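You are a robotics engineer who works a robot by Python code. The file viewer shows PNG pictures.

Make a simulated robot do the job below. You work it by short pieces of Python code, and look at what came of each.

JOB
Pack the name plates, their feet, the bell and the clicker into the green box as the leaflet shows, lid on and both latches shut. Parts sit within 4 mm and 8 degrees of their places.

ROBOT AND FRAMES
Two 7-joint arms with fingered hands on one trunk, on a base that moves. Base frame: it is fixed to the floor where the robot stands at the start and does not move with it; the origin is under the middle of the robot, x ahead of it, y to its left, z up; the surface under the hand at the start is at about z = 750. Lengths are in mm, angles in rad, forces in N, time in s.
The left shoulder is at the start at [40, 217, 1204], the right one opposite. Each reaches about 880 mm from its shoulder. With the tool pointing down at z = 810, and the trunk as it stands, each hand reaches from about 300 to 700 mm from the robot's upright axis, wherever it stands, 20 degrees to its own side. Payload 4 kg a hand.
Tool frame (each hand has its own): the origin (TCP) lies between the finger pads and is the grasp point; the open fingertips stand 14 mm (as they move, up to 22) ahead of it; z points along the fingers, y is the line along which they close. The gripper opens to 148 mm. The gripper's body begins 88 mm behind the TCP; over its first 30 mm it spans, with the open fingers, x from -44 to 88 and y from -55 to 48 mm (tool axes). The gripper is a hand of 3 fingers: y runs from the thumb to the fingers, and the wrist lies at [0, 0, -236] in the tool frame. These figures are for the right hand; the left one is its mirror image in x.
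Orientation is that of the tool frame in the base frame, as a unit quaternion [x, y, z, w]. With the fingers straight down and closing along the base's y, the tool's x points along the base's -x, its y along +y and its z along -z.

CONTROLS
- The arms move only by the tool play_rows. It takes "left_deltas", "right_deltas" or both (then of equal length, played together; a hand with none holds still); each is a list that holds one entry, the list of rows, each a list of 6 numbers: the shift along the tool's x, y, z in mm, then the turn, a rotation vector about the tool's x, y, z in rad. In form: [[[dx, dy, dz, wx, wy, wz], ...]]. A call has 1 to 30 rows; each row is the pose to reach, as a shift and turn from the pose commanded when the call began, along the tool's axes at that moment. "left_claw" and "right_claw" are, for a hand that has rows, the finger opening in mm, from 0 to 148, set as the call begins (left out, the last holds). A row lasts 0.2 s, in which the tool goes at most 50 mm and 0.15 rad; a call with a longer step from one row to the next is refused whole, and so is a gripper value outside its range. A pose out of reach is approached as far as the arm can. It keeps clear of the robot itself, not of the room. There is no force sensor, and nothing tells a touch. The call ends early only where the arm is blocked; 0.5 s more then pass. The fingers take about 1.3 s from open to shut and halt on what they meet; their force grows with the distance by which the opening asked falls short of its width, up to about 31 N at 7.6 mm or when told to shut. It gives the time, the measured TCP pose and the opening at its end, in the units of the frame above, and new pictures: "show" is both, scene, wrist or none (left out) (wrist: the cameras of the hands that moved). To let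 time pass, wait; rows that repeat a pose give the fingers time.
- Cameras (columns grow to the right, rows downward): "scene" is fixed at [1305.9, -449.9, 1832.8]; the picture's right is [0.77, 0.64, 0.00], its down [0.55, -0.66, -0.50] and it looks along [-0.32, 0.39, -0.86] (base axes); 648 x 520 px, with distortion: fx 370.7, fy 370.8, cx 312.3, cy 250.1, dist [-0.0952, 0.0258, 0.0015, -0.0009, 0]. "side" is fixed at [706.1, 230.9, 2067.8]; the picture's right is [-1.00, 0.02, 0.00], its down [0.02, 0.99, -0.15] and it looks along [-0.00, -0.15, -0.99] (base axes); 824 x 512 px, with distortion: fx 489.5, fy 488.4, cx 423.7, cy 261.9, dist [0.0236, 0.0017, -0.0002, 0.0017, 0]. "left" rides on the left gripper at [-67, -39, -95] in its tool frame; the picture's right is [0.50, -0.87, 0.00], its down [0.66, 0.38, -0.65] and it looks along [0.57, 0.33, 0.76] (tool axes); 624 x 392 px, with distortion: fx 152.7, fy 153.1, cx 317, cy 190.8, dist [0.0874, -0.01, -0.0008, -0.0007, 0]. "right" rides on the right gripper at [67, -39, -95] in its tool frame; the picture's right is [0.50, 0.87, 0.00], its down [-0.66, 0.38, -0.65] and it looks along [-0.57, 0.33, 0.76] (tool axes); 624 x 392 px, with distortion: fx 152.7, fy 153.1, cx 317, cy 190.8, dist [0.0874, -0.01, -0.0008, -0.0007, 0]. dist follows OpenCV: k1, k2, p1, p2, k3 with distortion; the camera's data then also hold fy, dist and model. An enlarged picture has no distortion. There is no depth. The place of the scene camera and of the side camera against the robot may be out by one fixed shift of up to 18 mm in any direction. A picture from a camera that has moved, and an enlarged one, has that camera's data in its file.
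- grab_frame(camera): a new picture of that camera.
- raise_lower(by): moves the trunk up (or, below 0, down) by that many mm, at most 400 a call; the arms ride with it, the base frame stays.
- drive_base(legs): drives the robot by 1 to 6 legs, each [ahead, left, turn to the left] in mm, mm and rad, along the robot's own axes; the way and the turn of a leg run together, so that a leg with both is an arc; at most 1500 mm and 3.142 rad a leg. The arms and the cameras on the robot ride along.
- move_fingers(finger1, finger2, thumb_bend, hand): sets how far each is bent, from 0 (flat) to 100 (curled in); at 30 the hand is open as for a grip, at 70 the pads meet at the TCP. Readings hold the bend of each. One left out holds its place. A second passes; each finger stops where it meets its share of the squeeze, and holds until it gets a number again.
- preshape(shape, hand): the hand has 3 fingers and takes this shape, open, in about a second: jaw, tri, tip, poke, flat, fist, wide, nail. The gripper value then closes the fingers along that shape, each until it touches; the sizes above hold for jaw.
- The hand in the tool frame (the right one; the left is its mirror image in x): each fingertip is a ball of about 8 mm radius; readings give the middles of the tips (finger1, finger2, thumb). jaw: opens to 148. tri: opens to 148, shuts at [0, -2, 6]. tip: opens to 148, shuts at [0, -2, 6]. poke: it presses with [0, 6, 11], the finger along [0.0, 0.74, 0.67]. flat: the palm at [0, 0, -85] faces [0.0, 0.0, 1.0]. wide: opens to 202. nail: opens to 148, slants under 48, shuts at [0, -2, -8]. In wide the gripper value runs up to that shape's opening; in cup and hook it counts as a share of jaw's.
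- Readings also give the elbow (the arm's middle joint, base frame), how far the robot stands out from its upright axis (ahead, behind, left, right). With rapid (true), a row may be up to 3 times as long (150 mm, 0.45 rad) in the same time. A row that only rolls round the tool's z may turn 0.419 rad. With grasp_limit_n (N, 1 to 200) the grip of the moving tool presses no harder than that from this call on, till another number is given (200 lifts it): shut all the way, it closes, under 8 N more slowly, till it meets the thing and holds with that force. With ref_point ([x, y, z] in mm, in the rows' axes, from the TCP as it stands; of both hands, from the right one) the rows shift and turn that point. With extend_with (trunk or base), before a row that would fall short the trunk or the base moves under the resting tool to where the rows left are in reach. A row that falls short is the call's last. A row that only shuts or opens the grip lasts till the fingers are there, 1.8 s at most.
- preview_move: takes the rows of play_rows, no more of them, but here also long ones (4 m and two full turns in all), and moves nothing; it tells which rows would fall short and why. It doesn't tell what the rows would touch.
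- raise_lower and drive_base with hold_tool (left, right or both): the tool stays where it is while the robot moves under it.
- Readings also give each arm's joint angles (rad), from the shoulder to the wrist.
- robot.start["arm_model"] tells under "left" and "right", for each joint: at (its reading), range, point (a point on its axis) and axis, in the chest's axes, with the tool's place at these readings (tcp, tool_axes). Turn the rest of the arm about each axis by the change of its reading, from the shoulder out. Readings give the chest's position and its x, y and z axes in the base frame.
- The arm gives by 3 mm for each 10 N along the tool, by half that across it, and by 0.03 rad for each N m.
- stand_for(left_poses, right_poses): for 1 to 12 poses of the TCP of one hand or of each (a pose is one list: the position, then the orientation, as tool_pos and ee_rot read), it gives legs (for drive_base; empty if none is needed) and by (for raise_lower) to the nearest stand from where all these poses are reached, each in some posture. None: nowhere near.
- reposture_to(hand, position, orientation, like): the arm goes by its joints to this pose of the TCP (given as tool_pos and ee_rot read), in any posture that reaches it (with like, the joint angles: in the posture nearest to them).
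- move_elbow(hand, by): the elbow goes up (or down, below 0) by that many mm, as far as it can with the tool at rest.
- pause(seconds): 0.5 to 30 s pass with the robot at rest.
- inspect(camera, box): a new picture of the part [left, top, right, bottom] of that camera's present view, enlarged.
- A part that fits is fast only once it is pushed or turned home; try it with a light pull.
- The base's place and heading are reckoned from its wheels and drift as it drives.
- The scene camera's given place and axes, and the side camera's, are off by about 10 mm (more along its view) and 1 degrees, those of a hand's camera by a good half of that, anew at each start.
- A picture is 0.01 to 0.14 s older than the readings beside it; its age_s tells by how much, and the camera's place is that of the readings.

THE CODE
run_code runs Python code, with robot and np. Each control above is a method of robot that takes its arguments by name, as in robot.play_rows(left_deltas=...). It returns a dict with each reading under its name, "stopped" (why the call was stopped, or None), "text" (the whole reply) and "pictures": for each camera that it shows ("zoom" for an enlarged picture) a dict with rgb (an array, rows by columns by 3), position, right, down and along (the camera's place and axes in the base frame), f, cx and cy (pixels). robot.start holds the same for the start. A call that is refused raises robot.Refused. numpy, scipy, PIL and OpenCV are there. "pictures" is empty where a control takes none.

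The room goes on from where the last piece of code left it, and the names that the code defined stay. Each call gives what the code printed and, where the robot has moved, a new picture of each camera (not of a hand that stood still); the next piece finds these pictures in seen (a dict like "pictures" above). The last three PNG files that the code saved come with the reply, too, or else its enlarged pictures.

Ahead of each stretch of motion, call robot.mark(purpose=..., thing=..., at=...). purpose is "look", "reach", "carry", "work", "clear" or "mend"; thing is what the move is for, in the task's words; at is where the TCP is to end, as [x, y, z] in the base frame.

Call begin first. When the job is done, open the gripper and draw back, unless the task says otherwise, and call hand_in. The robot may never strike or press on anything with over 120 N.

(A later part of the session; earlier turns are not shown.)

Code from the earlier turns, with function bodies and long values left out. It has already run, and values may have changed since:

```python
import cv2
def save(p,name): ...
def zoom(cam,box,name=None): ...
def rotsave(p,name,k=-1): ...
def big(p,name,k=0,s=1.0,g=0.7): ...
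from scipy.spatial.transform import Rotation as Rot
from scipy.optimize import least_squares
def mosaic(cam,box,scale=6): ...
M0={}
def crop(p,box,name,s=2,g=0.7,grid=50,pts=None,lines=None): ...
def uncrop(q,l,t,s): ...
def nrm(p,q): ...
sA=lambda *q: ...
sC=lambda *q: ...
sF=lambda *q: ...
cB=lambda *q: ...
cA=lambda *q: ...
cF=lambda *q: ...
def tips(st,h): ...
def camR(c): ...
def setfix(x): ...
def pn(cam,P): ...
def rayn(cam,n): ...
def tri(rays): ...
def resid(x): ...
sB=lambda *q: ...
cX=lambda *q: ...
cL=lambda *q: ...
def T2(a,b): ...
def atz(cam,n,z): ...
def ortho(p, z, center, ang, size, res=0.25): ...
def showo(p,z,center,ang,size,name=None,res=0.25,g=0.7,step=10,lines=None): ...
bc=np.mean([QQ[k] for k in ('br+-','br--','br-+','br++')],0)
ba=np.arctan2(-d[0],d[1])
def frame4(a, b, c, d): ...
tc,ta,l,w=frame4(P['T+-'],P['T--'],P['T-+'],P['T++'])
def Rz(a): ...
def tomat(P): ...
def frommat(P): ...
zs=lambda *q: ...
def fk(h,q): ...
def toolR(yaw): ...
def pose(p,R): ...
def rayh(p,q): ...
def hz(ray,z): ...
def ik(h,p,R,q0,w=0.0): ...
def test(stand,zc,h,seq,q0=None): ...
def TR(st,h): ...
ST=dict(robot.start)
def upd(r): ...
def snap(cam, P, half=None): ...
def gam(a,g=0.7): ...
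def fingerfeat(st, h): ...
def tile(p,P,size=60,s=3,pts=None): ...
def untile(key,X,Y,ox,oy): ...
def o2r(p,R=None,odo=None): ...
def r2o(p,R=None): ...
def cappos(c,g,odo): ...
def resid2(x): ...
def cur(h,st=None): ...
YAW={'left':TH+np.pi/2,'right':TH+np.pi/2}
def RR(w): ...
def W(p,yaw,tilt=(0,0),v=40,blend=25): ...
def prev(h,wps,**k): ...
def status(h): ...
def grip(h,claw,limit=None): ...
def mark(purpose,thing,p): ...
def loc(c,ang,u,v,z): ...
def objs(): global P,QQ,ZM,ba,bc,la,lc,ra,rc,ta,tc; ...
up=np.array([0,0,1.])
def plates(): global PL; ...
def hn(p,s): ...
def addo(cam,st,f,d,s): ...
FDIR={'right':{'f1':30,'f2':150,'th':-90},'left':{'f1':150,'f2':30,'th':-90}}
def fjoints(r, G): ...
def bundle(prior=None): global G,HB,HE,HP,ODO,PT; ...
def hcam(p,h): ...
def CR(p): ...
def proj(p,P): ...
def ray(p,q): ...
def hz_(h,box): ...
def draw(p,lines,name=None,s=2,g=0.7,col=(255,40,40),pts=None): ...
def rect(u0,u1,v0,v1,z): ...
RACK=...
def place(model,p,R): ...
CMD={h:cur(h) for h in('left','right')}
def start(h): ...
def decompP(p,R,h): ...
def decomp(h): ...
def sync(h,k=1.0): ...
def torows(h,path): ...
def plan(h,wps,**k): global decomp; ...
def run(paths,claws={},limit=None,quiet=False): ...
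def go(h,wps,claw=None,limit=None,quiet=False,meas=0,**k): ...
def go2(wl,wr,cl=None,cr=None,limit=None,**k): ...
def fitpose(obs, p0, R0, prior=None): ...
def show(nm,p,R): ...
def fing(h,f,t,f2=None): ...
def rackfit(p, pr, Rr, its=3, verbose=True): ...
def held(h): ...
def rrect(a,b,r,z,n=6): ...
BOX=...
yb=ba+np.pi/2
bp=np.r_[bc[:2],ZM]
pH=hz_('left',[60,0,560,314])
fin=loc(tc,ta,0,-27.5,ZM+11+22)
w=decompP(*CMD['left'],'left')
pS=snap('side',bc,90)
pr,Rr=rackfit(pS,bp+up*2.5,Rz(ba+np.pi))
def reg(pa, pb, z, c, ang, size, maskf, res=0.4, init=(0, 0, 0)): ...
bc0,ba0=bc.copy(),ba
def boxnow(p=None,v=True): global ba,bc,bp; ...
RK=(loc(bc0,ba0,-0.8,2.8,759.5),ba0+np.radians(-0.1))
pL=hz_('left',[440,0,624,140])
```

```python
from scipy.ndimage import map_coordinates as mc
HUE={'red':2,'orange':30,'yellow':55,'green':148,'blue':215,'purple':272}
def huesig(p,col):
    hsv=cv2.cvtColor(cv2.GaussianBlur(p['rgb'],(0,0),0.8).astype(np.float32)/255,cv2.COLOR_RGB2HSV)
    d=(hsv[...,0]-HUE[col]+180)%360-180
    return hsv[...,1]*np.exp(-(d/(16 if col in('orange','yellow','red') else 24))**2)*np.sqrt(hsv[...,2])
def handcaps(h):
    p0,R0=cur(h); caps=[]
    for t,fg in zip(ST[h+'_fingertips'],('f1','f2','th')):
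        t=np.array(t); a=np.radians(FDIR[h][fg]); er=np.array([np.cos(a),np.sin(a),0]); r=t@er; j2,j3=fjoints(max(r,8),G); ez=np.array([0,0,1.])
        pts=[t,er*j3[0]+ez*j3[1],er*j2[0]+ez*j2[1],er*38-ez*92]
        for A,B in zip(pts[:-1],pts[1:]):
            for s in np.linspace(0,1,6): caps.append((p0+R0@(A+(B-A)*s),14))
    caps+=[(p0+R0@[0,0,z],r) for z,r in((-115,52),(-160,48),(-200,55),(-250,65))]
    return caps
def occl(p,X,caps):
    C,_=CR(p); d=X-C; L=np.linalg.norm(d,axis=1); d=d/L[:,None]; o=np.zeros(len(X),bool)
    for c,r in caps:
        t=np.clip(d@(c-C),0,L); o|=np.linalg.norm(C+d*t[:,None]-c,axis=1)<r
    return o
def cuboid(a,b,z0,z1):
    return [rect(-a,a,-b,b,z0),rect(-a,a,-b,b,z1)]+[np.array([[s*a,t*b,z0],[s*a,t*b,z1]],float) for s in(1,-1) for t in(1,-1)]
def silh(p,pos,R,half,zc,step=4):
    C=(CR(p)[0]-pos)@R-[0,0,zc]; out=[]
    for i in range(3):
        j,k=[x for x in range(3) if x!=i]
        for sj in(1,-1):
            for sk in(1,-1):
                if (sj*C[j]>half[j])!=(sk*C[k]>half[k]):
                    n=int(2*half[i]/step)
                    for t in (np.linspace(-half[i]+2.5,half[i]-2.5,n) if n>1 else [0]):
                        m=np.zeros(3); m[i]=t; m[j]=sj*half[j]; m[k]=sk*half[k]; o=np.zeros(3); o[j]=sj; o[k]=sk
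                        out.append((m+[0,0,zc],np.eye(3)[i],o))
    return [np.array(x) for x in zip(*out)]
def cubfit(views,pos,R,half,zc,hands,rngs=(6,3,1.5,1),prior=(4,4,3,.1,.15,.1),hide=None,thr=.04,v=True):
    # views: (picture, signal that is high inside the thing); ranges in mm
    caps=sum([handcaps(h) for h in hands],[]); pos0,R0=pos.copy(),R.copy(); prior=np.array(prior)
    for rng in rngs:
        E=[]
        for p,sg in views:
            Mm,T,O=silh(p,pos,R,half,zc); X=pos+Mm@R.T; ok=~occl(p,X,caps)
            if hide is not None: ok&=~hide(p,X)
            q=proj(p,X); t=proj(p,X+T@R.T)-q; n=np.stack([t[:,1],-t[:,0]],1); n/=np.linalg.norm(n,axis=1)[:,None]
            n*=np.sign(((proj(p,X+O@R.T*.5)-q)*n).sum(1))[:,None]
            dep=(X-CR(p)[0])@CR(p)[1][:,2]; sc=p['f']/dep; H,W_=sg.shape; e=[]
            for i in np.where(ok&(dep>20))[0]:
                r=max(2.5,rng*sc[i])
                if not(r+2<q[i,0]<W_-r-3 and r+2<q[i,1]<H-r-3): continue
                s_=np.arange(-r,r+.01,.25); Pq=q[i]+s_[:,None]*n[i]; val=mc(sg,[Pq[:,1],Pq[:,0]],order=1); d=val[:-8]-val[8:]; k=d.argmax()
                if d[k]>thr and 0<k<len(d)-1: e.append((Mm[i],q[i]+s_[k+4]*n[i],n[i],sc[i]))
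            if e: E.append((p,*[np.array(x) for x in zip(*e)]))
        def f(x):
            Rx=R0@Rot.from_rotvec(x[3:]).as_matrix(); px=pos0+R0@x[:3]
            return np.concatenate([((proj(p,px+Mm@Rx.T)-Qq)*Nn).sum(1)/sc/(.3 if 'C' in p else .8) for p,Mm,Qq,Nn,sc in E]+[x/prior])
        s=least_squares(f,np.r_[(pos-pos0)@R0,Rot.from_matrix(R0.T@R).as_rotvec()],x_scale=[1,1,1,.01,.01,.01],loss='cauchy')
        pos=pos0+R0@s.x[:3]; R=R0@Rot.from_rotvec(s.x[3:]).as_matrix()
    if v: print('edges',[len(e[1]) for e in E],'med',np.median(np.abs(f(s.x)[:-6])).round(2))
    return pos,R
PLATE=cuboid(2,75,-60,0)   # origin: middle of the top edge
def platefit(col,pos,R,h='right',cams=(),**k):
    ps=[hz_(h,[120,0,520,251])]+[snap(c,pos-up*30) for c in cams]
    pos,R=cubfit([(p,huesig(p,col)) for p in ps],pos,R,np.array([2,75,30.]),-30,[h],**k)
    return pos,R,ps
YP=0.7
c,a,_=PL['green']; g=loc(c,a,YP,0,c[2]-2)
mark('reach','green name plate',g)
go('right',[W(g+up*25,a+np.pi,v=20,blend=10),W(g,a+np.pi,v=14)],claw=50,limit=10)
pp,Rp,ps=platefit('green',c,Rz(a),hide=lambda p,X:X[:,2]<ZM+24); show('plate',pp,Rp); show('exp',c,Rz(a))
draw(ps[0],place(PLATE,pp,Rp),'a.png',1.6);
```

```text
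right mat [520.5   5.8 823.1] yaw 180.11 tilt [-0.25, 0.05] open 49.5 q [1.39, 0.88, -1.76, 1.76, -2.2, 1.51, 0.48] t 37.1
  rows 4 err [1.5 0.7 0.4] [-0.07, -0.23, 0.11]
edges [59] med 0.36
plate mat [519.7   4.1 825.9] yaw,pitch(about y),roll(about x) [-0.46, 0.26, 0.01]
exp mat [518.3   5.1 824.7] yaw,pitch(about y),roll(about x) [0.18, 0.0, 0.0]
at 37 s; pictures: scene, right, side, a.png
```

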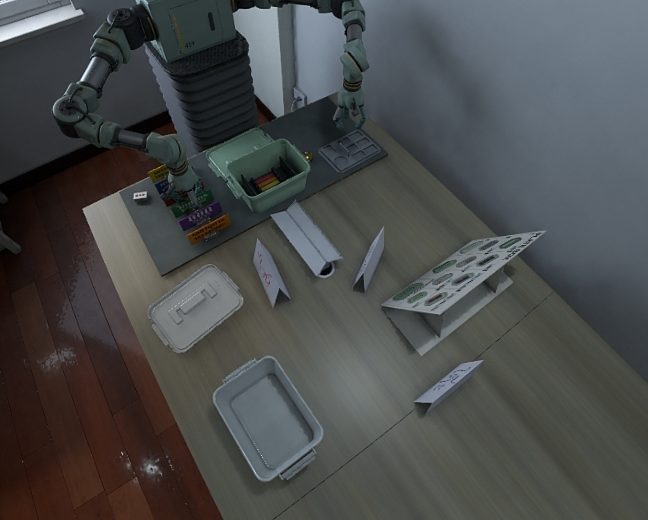

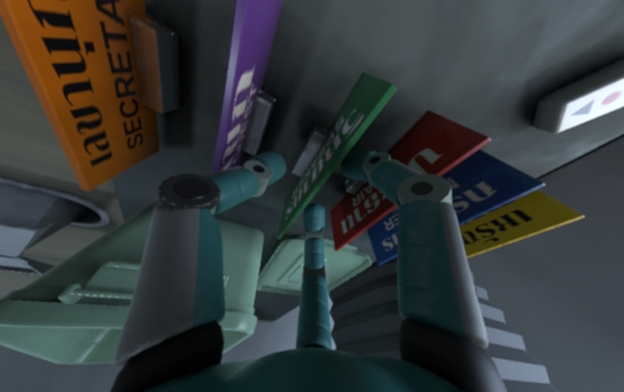

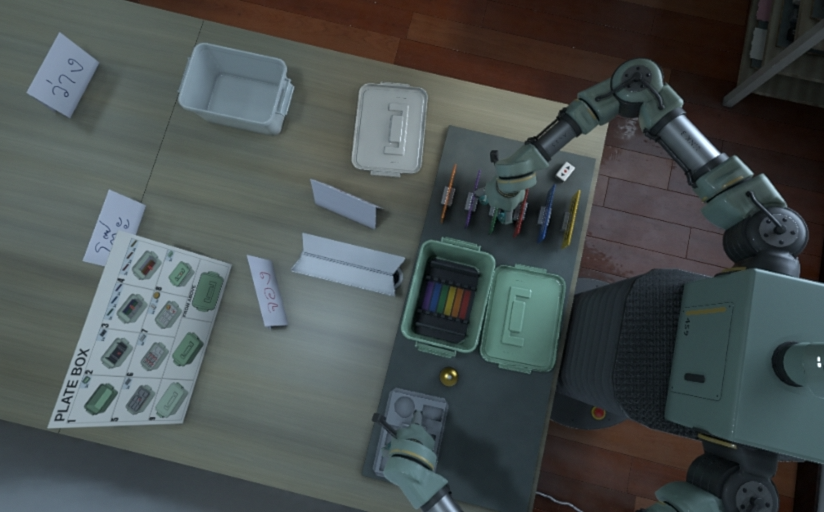

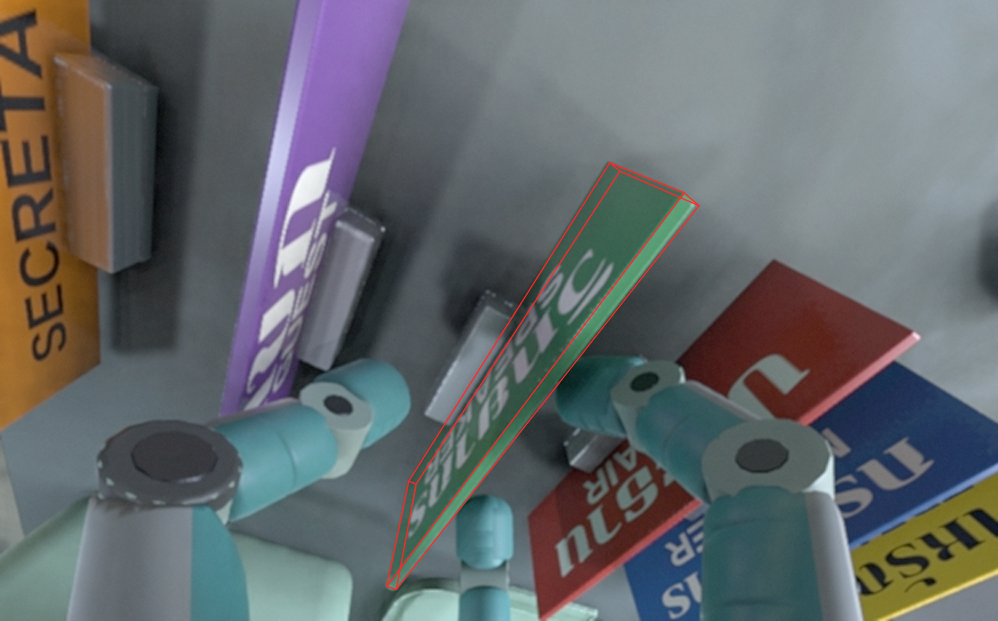

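```python
def slot(col):
    u={'red':-50,'orange':-30,'yellow':-10,'green':10,'blue':30,'purple':50}[col]
    return loc(RK[0],RK[1],u,-1.3,RK[0][2]+5+60)
fing('right',64.5,75)
p0,R0=cur('right'); HOLD=((pp-p0)@R0,R0.T@Rp)
w=decompP(*CMD['right'],'right')
mark('carry','green name plate',slot('green')+up*10)
go('right',[W(w[:3]+up*35,w[3],v=10)])
print(ST['right_fingertips'])
pp,Rp,ps=platefit('green',*held('right'),cams=('scene',),prior=(4,3,3,.1,.2,.1),rngs=(9,4,2,1)); show('plate',pp,Rp); show('exp',*held('right'))
draw(ps[0],place(PLATE,pp,Rp),'a.png',1.6); draw(ps[1],place(PLATE,pp,Rp),'b.png',1.2);
```

```text
open 10.8 bend [64.0, 64.0, 68.0] tips [[17.2, 9.7, 5.8], [-16.9, 10.0, 6.6], [-0.6, -9.5, 4.7]]
right mat [520.4   5.4 856.7] yaw 180.11 tilt [-0.16, -0.02] open 8.0 q [1.46, 0.9, -1.75, 1.8, -2.18, 1.58, 0.46] t 39.8
  rows 4 err [ 1.   0.1 -1.1] [-0.05, -0.16, 0.02]
[[16.8, 11.5, 5.9], [-16.9, 10.0, 6.6], [-0.2, -5.4, 5.0]]
edges [68, 83] med 0.53
plate mat [517.6   4.  861. ] yaw,pitch(about y),roll(about x) [-0.36, -3.35, -0.9]
exp mat [519.8   3.7 859.6] yaw,pitch(about y),roll(about x) [-0.46, 0.26, 0.01]
at 40 s; pictures: scene, right, side, a.png, b.png
```

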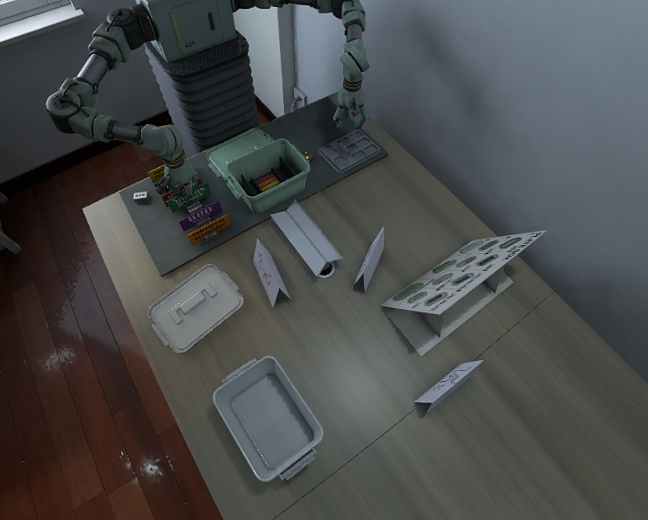

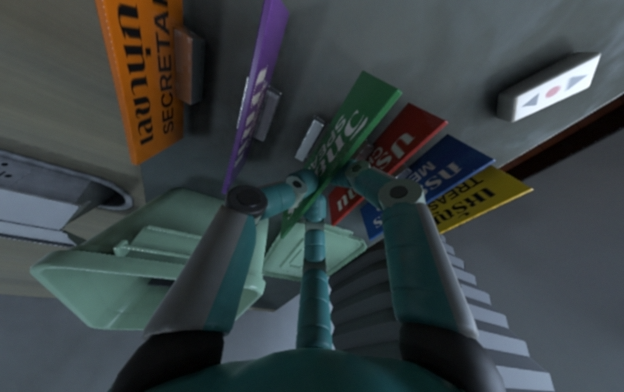

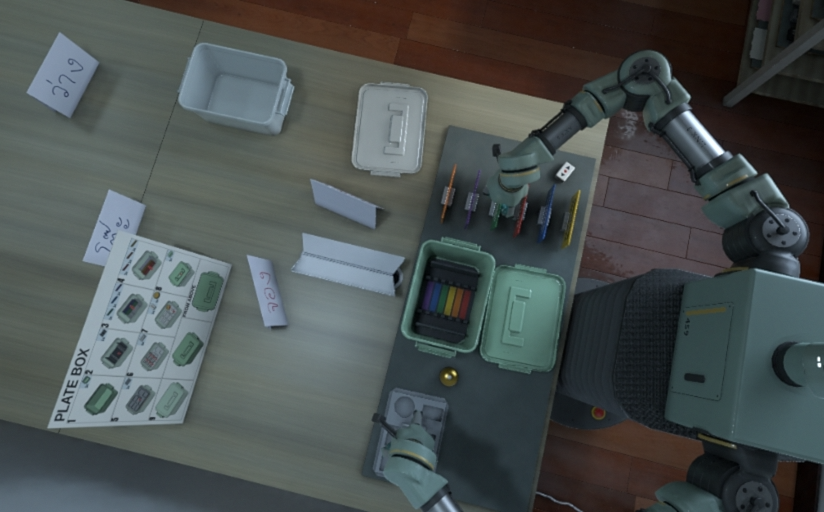

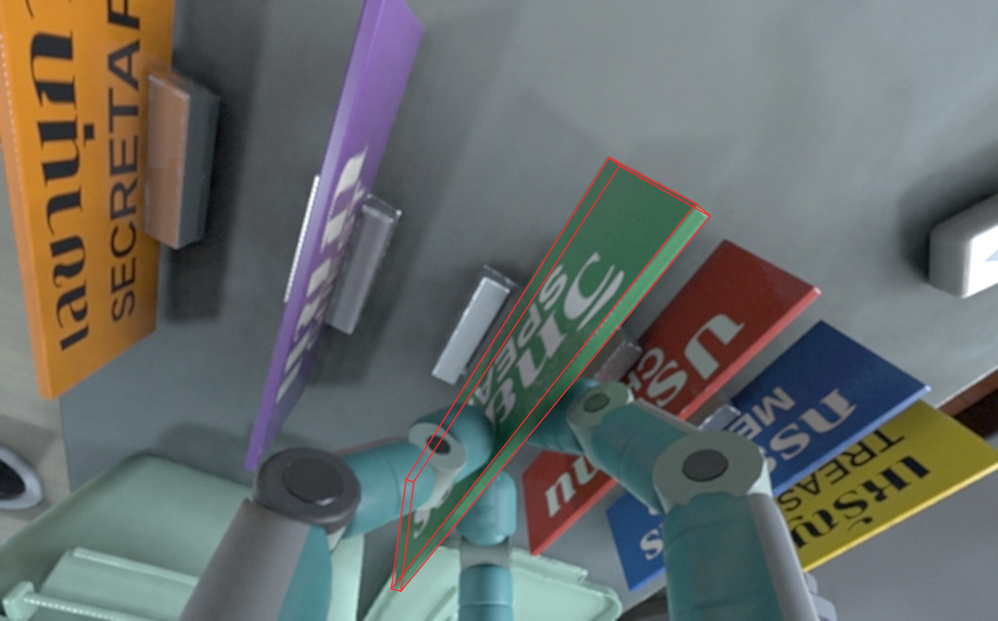

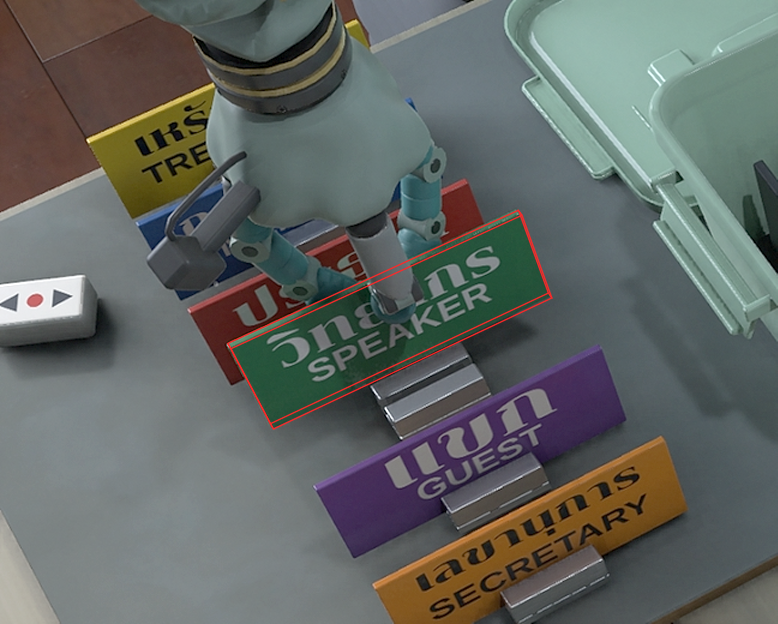

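```python
def sethold(h,p,R):
    global HOLD
    p0,R0=cur(h); HOLD=((p-p0)@R0,R0.T@R)
def WO(h,p,R,yaw=None,**k):
    # waypoint that puts the held thing at p,R
    Rh=R@HOLD[1].T; y=YAW[h]
    if yaw is not None: YAW[h]=yaw
    w=decompP(p-Rh@HOLD[0],Rh,h); YAW[h]=y
    return W(w[:3],w[3],w[4:],**k)
def rackrel(p,v=True):
    # rack as this hand picture sees it (level, free in x, y, z, yaw)
    im=cv2.GaussianBlur(p['rgb'].astype(np.float32),(0,0),0.8); ch=im.max(2)-im.min(2); pr,an=RK[0].copy(),RK[1]; caps=handcaps(p['cam'])
    x=np.zeros(4)
    for rng in (4,2,1.2):
        E=[]; R=Rz(an+x[3]); pos=pr+x[:3]
        for col,u in zip(HUE,(-50,-30,-10,10,30,50)):
            sg=huesig(p,col)
            segs=[((u+s*8,v_),(s,0)) for s in(1,-1) for v_ in np.linspace(-33,33,10)]+[((u+du,s*38),(0,s)) for s in(1,-1) for du in(-5,0,5)]
            for (a,b),(na,nb) in segs:
                m=np.array([a,b,5.6]); X=pos+R@m
                if occl(p,X[None],caps)[0] or behind(p,X[None])[0]: continue
                q=proj(p,X); t=proj(p,X+R@[nb,na,0])-q; n=np.array([t[1],-t[0]])/np.linalg.norm(t); o=n@(proj(p,X+R@[na,nb,0])-q); n*=np.sign(o); r=max(2.5,rng*abs(o))
                if not(r+3<q[0]<ch.shape[1]-r-3 and r+3<q[1]<ch.shape[0]-r-3): continue
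                s_=np.arange(-r,r+.01,.25); Pq=q+s_[:,None]*n; val=mc(sg,[Pq[:,1],Pq[:,0]],order=1); d=val[:-8]-val[8:]; k=d.argmax()
                if d[k]>.03 and 0<k<len(d)-1: E.append((m,q+s_[k+4]*n,n,abs(o)))
        if len(E)<6: print('rack: too few edges'); return RK
        Mm,Qq,Nn,sc=[np.array(e) for e in zip(*E)]
        f=lambda x:np.r_[((proj(p,pr+x[:3]+Mm@Rz(an+x[3]).T)-Qq)*Nn).sum(1)/sc/.3,x/[1.5,1.5,.7,.006]]
        x=least_squares(f,x,x_scale=[1,1,1,.01],loss='cauchy').x
    if v: print('rack edges',len(E),'med',np.median(np.abs(f(x)[:-4])).round(2),'offset',tomat(x[:3]),np.degrees(x[3]).round(2))
    return pr+x[:3],an+x[3]
BLOCK=[]  # cuboids (pos,R,half) that hide things
def behind(p,X,blocks=None):
    C=CR(p)[0]; o=np.zeros(len(X),bool)
    for pos,R,half in (BLOCK if blocks is None else blocks):
        c=(C-pos)@R; d=(X-C)@R; d[np.abs(d)<1e-9]=1e-9; t0=(-half-c)/d; t1=(half-c)/d
        lo=np.minimum(t0,t1).max(1); hi=np.maximum(t0,t1).min(1); o|=(lo<hi)&(lo<.99)&(hi>0)
    return o
def teethblocks(): return [(loc(RK[0],RK[1],0,s*45.5,RK[0][2]+14),Rz(RK[1]),np.array([68,5,12.])) for s in(1,-1)]
INRACK=[]
def boxhide(p,X):
    C=CR(p)[0]; t=(884-C[2])/(X[:,2]-C[2]); Y=(C+(X-C)*t[:,None]-bc)@Rz(ba)
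    return (X[:,2]<884)&((np.abs(Y[:,0])>84)|(np.abs(Y[:,1])>115))
def check(col,h='right',img=True):
    global BLOCK
    others=[(slot(k)-up*30,Rz(RK[1]),np.array([5,77,32.])) for k in INRACK]
    pp,Rp,ps=platefit(col,*held(h),h=h,prior=(1.5,1.5,1.5,.03,.05,.02),rngs=(4,2,1),hide=lambda p,X:behind(p,X,others))
    BLOCK=teethblocks()+others+[(pp-Rp[:,2]*30,Rp,np.array([3.5,77,32.]))]
    rk=rackrel(ps[0]); sethold(h,pp,Rp)
    u=((slot(col)-RK[0])@Rz(RK[1]))[0]
    ends=[(pp+Rp@[0,s*45,-60]-rk[0])@Rz(rk[1])-[u,s*45*np.sign((Rz(-rk[1])@Rp)[1,1]),0] for s in(1,-1)]
    print('bottom edge at the combs (u,v,z):',ends,'lean',np.degrees(np.arcsin((Rz(-rk[1])@Rp)[0,2])).round(1))
    if img: draw(ps[0],place(PLATE,pp,Rp)+place(RACK[:6]+[rect(uu-5.5,uu+5.5,s*42,s*49,25) for uu in range(-60,61,20) for s in(1,-1)],rk[0],Rz(rk[1])),'a.png',1.6,.55)
    return rk
sethold('right',pp,Rp)
s=slot('green'); Rs=Rz(RK[1]); w=decompP(*CMD['right'],'right')
go('right',[W(np.r_[w[:2],960],w[3],v=35,blend=35),WO('right',np.r_[s[:2],964],Rs,v=42,blend=30),WO('right',s+up*30,Rs,v=28)])
rk=check('green')
```

```text
right mat [603.6 279.1 849.9] yaw 180.18 tilt [0.6, 3.43] open 7.8 q [1.43, 0.13, -1.72, 1.13, -2.07, 1.66, 0.5] t 44.0
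  rows 15 err [ 0.4 -0.5 -0.2] [-0.07, -0.12, 0.14]
edges [53] med 0.75
rack edges 49 med 1.04 offset [ 0.3 -0.7  1.1] -0.09
bottom edge at the combs (u,v,z): [array([ 0.6, -1.3, 33.6]), array([ 0. , -1.3, 33.1])] lean -0.5
at 44 s; pictures: scene, right, side, a.png
```

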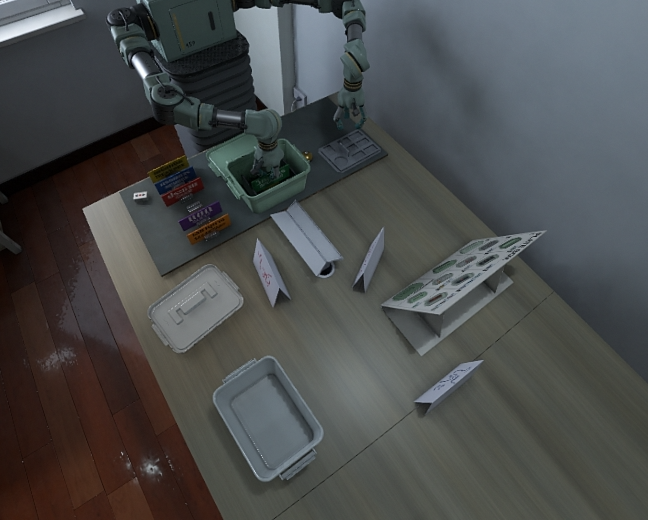

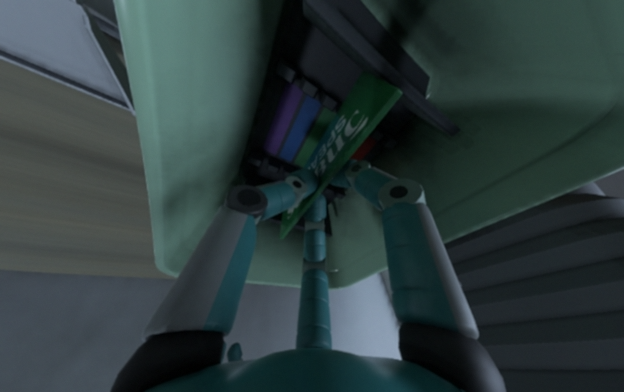

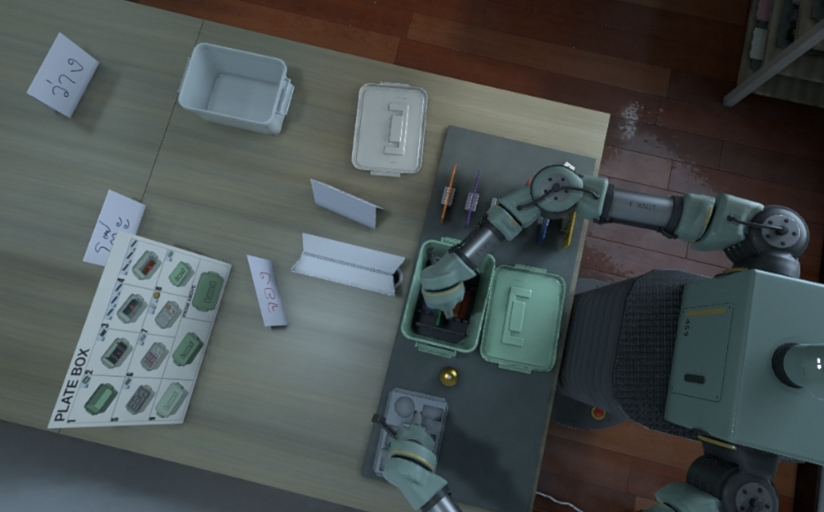

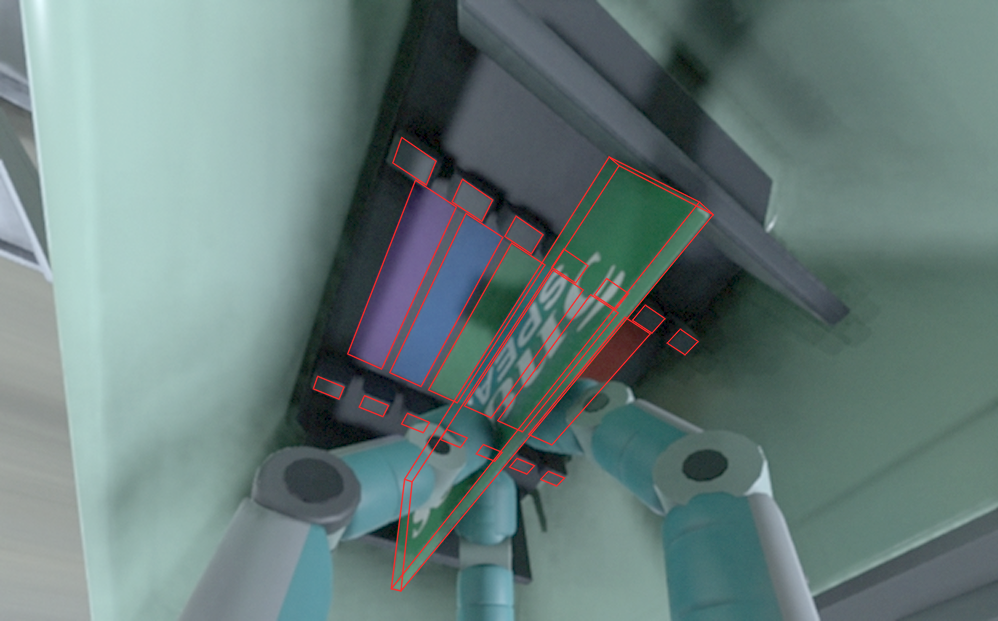

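```python
def insert(col,rk,lift,h='right',du=0,lean=0):
    u=((slot(col)-RK[0])@Rz(RK[1]))[0]; pp,Rp=held(h)
    Rs=Rz(rk[1])@Rot.from_rotvec([0,lean,0]).as_matrix()
    if Rp[:,0]@Rs[:,0]<0: Rs=Rs@Rz(np.pi)
    tb=loc(rk[0],rk[1],u+du,-1.3,RK[0][2]+5+lift); zb=(pp-Rp[:,2]*60)[2]
    go(h,[WO(h,np.r_[tb[:2],zb-4]+Rs[:,2]*60,Rs,v=6,blend=3),WO(h,tb+Rs[:,2]*60,Rs,v=7)],meas=.8)
def toplate(col,yaw,depth=5.5,via=None):
    c,a,_=PL[col]; sg=1 if abs(yaw-np.pi)<1 else -1
    g=loc(c,a,sg*2.0,0,c[2]-depth+6); w=decompP(*CMD['right'],'right')
    mark('clear','name plate',np.r_[w[:2],930])
    go('right',[W(np.r_[w[:2],w[2]+22],w[3],w[4:],v=14)],quiet=True) if False else None
    return g,a+yaw
insert('green',rk,3)
pp,Rp,ps=platefit('green',*held('right'),prior=(1.5,1.5,3,.03,.05,.02),rngs=(5,2,1),hide=lambda p,X:behind(p,X,teethblocks())); show('plate',pp,Rp); show('exp',*held('right'))
draw(ps[0],place(PLATE,pp,Rp),'a.png',1.6,.55);
```

```text
right mat [603.5 279.6 826. ] yaw 180.68 tilt [0.59, 3.43] open 7.8 q [1.39, 0.11, -1.73, 1.08, -2.08, 1.62, 0.49] t 45.3
  rows 4 err [-0.3  0.2  2.6] [0.13, 0.19, -0.57]
edges [56] med 0.78
plate mat [601.7 278.  832.3] yaw,pitch(about y),roll(about x) [-0.12, 0.31, 0.48]
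exp mat [600.7 277.6 830.1] yaw,pitch(about y),roll(about x) [-0.22, -0.51, 0.34]
at 45 s; pictures: scene, right, side, a.png
```

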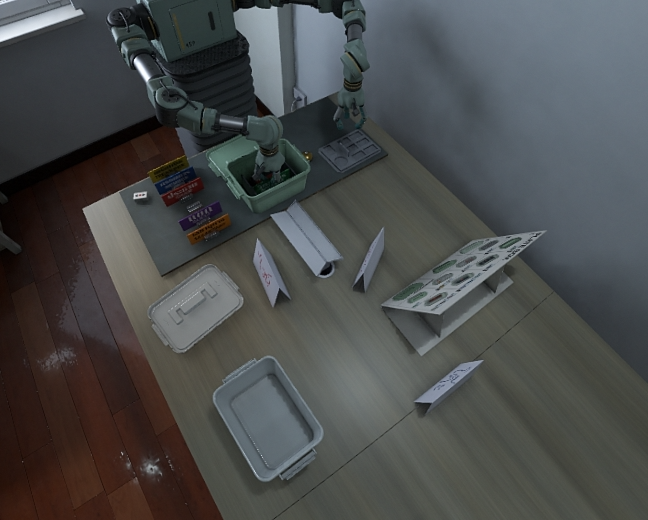

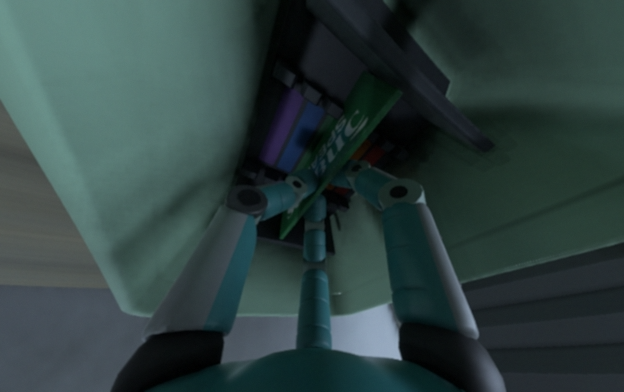

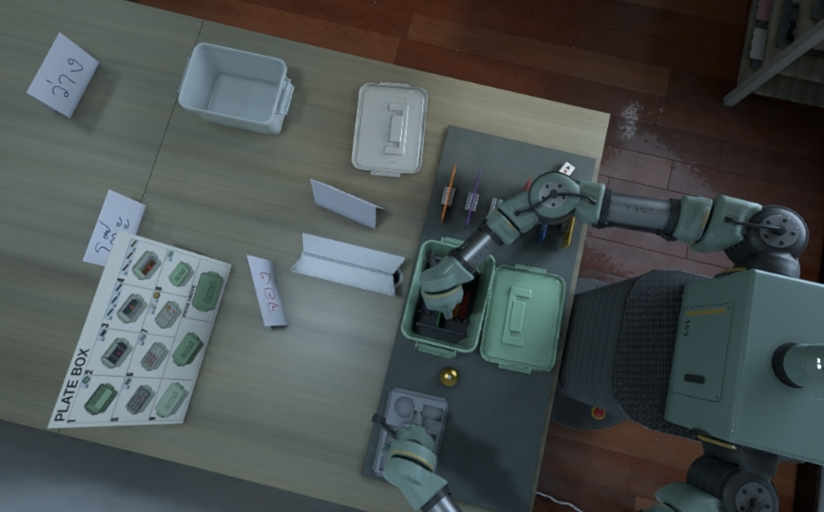

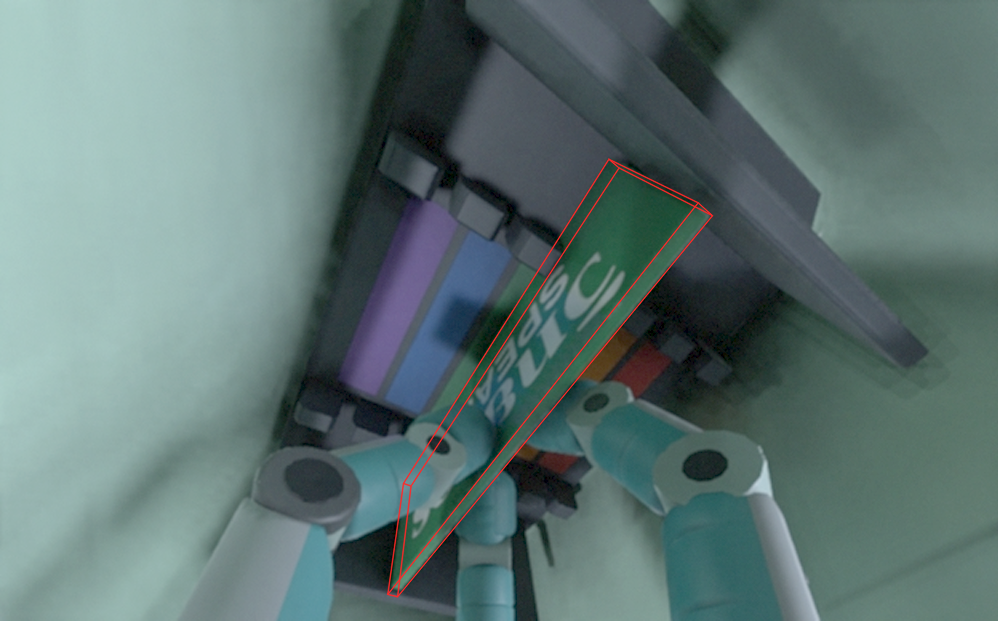

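```python
def platecheck(col):
    c,a,_=PL[col]; p=hz_('right',[120,0,520,251])
    oth=[(PL[k][0]-up*30,Rz(PL[k][1]),np.array([3,76,31.])) for k in PL if k!=col and k not in INRACK]
    pp,Rp=cubfit([(p,huesig(p,col))],c.copy(),Rz(a),np.array([2,75,30.]),-30,['right'],prior=(3,3,1,.01,.03,.03),hide=lambda p,X:(X[:,2]<ZM+24)&(np.abs((X-c)@Rz(a))[:,1]<35)|behind(p,X,oth))
    d=tomat(pp-c); print(col,'seen off by',d); return pp,Rp,p,d
def fetch(col,yaw,depth=5.5):
    c,a,_=PL[col]; sg=1 if abs(yaw-np.pi)<1 else -1
    g=loc(c,a,sg*2.0,0,c[2]-depth+6); w=decompP(*CMD['right'],'right')
    mark('reach',col+' name plate',g)
    w1=np.r_[w[:2]+(bc[:2]-w[:2])*.25,925]
    wps=[W(np.r_[w[:2],w[2]+30],w[3],w[4:],v=20,blend=10),W(w1,w[3],v=38,blend=30),W(np.r_[g[:2],920],a+yaw,v=42,blend=45),W(g+up*36,a+yaw,v=28)]
    go('right',wps)
    pp,Rp,p,d=platecheck(col); draw(p,place(PLATE,pp,Rp),'a.png',1.3)
    return g,a+yaw,pp,Rp,d
mark('clear','green name plate',cur('right')[0]+up*90)
grip('right',28); INRACK.append('green')
g,yw,pp,Rp,d=fetch('blue',2*np.pi)
pS=snap('side',bc,80); showo(pS,824.5,RK[0],RK[1],(150,200),'b.png',res=.25,g=.55);
```

```text
open 28.4 bend [62.0, 62.0, 63.0] tips [[18.8, 11.5, 5.8], [-19.9, 11.2, 6.0], [-0.2, -21.3, 6.1]]
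right mat [382.1  -1.6 862. ] yaw 359.54 tilt [0.5, -0.1] open 28.6 q [1.74, 1.09, -2.21, 2.31, -2.25, 1.36, -2.26] t 53.5
  rows 28 err [-1.   0.9  0.8] [0.07, 0.46, -0.22]
edges [68] med 0.37
blue seen off by [1.7 0.1 2.3]
at 54 s; pictures: scene, right, side, a.png, b.png
```

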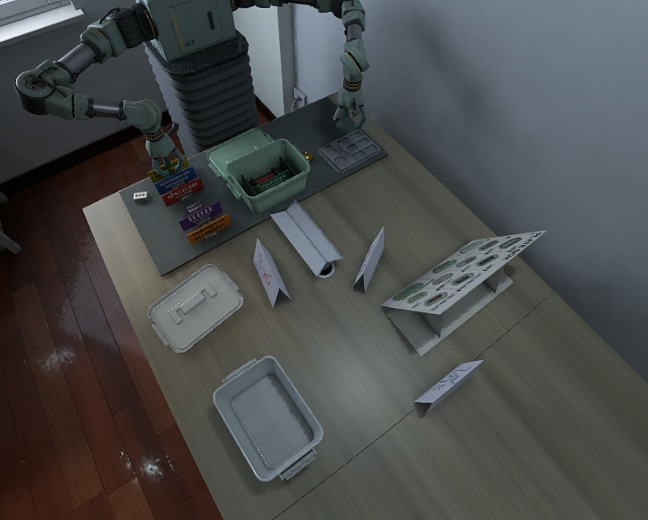

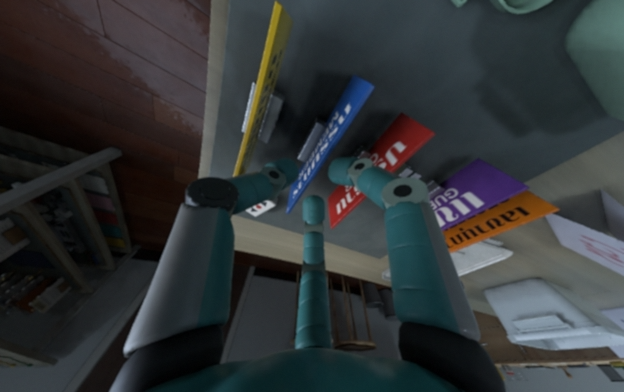

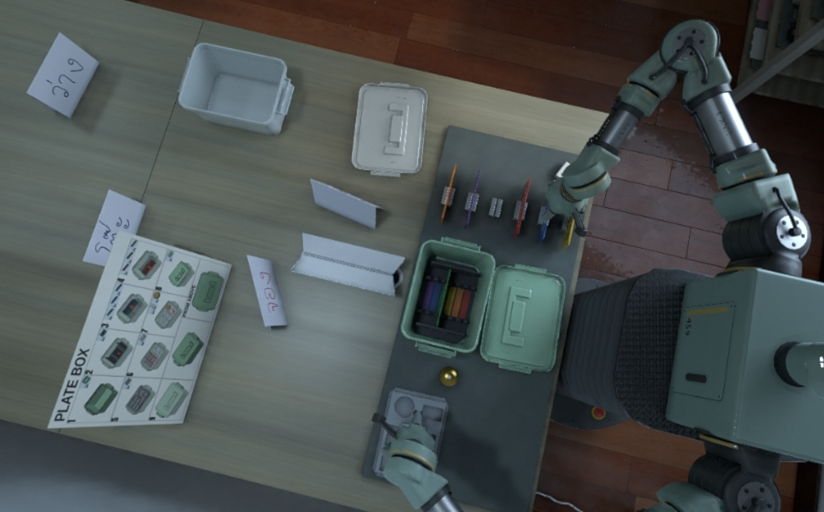

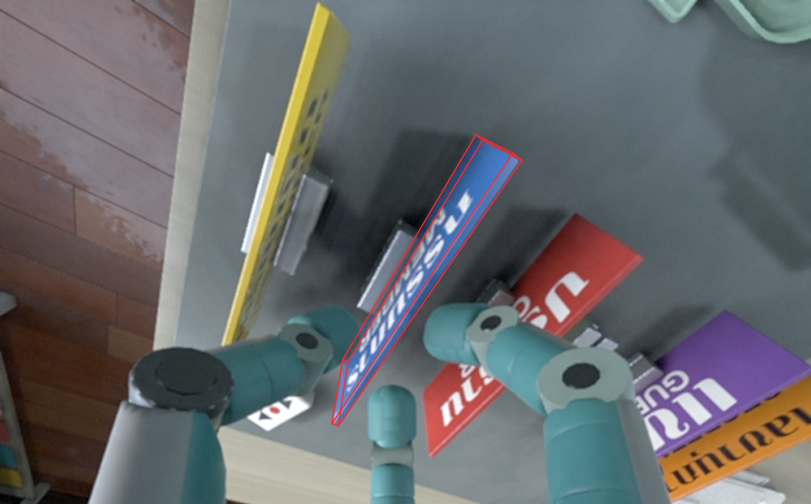

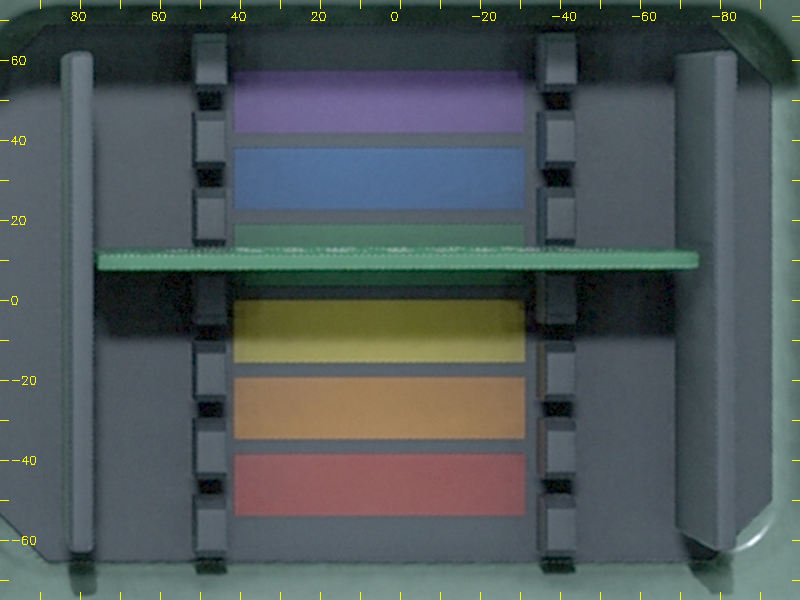

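```python
BIAS=np.array([1.2,0,-1.7]); VT=-0.8
def slot(col):
    u={'red':-50,'orange':-30,'yellow':-10,'green':10,'blue':30,'purple':50}[col]
    return loc(RK[0],RK[1],u,VT,RK[0][2]+5+60)
def platefit(col,pos,R,h='right',cams=(),**k):
    ps=[hz_(h,[120,0,520,251])]; R0=cur(h)[1]
    pos,R=cubfit([(p,huesig(p,col)) for p in ps],pos+R0@BIAS,R,np.array([2,75,30.]),-30,[h],**k)
    return pos-R0@BIAS,R,ps
def insert(col,rk,lift,h='right',du=0,lean=0):
    u=((slot(col)-RK[0])@Rz(RK[1]))[0]; pp,Rp=held(h)
    Rs=Rz(rk[1])@Rot.from_rotvec([0,lean,0]).as_matrix()
    tb=loc(rk[0],rk[1],u+du,VT,RK[0][2]+5+lift); zb=(pp-Rp[:,2]*60)[2]
    go(h,[WO(h,np.r_[tb[:2],zb-4]+Rs[:,2]*60,Rs,v=6,blend=3),WO(h,tb+Rs[:,2]*60,Rs,v=7)],meas=.8)
def take(col,g,yw,lean=0):
    c,a,_=PL[col]
    go('right',[W(g,yw,v=12)],claw=48,limit=10,meas=.5)
    fing('right',64.5,75)
    s=slot(col); mark('carry',col+' name plate',s+up*8)
    sg=np.sign(cur('right')[1][:,1]@Rz(a)[:,0])
    sethold('right',c+Rz(a)@[sg*.8,0,0],Rz(a)@Rot.from_rotvec([0,sg*np.radians(3.3),0]).as_matrix())
    Rs=Rz(RK[1])@Rot.from_rotvec([0,lean,0]).as_matrix(); w=decompP(*CMD['right'],'right')
    go('right',[W(w[:3]+up*24,w[3],v=9,blend=8),W(np.r_[w[:2],964],w[3],v=38,blend=35),WO('right',np.r_[s[:2],966]+Rs[:,2]*60-up*60,Rs,v=42,blend=30),WO('right',s+up*76+Rs[:,2]*60-up*60,Rs,v=28)])
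    print(ST['right_fingertips'])
    pp,Rp,ps=platefit(col,*held('right'),prior=(3,2,2,.05,.1,.05),rngs=(7,3,1.5,1),hide=lambda p,X:np.zeros(len(X),bool)); show('plate',pp,Rp); show('exp',*held('right')); sethold('right',pp,Rp)
    draw(ps[0],place(PLATE,pp+cur('right')[1]@BIAS,Rp)+place(RACK[:8],RK[0],Rz(RK[1])),'a.png',1.6,.55)
take('blue',g,yw)
```

```text
right mat [384.5  -3.8 823.7] yaw 359.79 tilt [-0.3, -0.2] open 48.1 q [1.63, 1.05, -2.22, 2.25, -2.33, 1.29, -2.2] t 54.8
  rows 4 err [ 1.4 -1.4 -1.5] [0.32, -0.34, -0.12]
open 10.7 bend [63.0, 63.0, 68.0] tips [[16.9, 9.9, 6.1], [-16.7, 10.1, 5.5], [-0.2, -9.4, 5.5]]
right mat [618.9 276.  897.7] yaw 360.18 tilt [-0.21, -3.3] open 8.4 q [1.64, 0.14, -1.94, 1.25, -1.87, 1.45, -2.47] t 61.2
  rows 18 err [-0.5 -1.  -1.8] [0.28, -0.01, 0.19]
[[16.9, 13.1, 7.1], [-17.1, 10.6, 7.2], [0.0, -2.1, 3.5]]
edges [63] med 0.41
plate mat [625.7 275.3 899.1] yaw,pitch(about y),roll(about x) [-4.48, 11.92, 1.16]
exp mat [620.2 277.6 898.7] yaw,pitch(about y),roll(about x) [0.02, 0.18, -0.08]
at 61 s; pictures: scene, right, side, a.png
```

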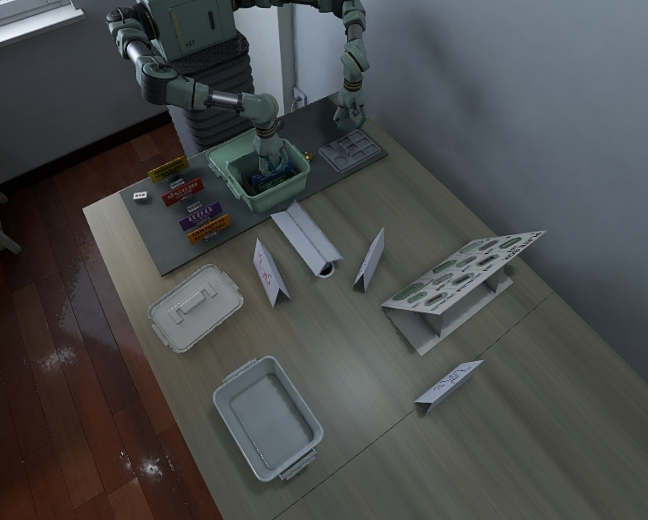

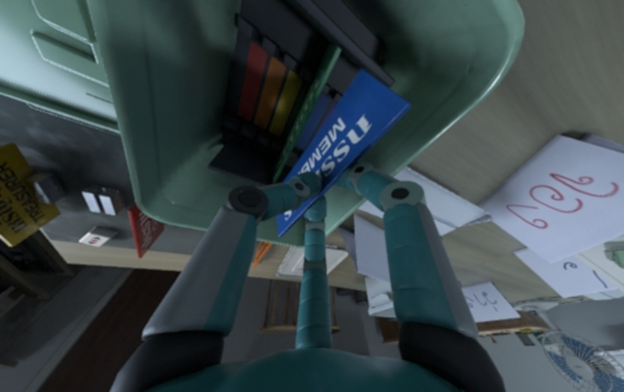

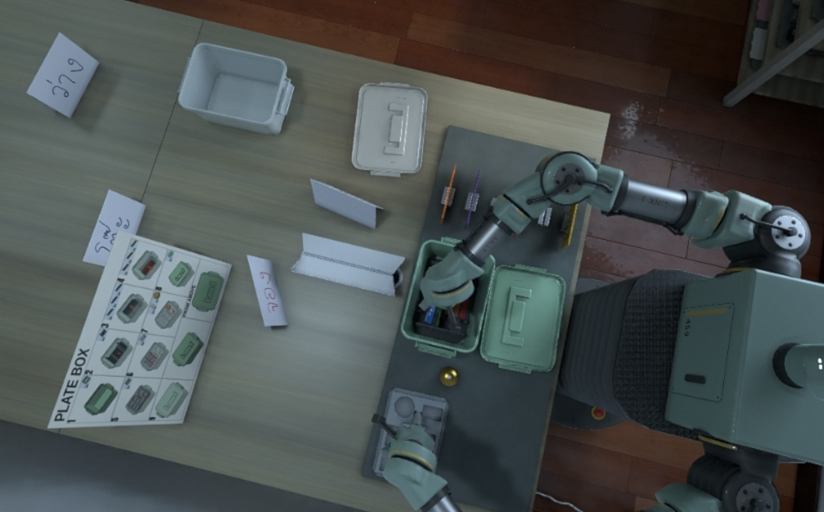

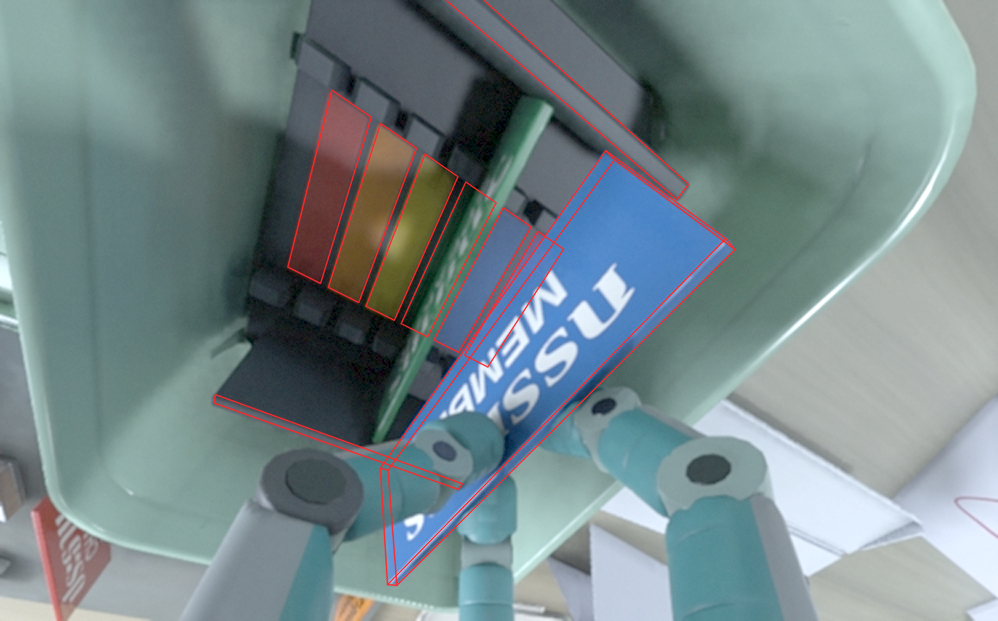

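```python
def tohover(col,lean=0):
    s=slot(col); Rs=Rz(RK[1])@Rot.from_rotvec([0,lean,0]).as_matrix(); b=s-up*60+Rs[:,2]*60
    wps=[WO('right',b+up*70,Rs,v=20,blend=6),WO('right',b+up*29,Rs,v=14)]
    go('right',wps,meas=.5); print(ST['right_fingertips'])
    return check(col)
rk=tohover('blue')
```

```text
right mat [615.7 278.2 850.8] yaw 364.42 tilt [-1.18, -15.21] open 8.4 q [1.59, 0.16, -2.02, 1.45, -2.15, 1.28, -2.16] t 63.1
  rows 7 err [ 1.3 -0.5  0. ] [-0.15, -0.02, 0.02]
[[16.9, 13.1, 7.1], [-17.1, 10.6, 7.2], [0.0, -2.1, 3.5]]
edges [36] med 0.35
rack edges 85 med 0.66 offset [ 0.6 -1.5  1.1] 0.04
bottom edge at the combs (u,v,z): [array([ 0.5,  0.2, 33. ]), array([ 0.2,  0.2, 33. ])] lean 0.9
at 63 s; pictures: scene, right, side, a.png
```

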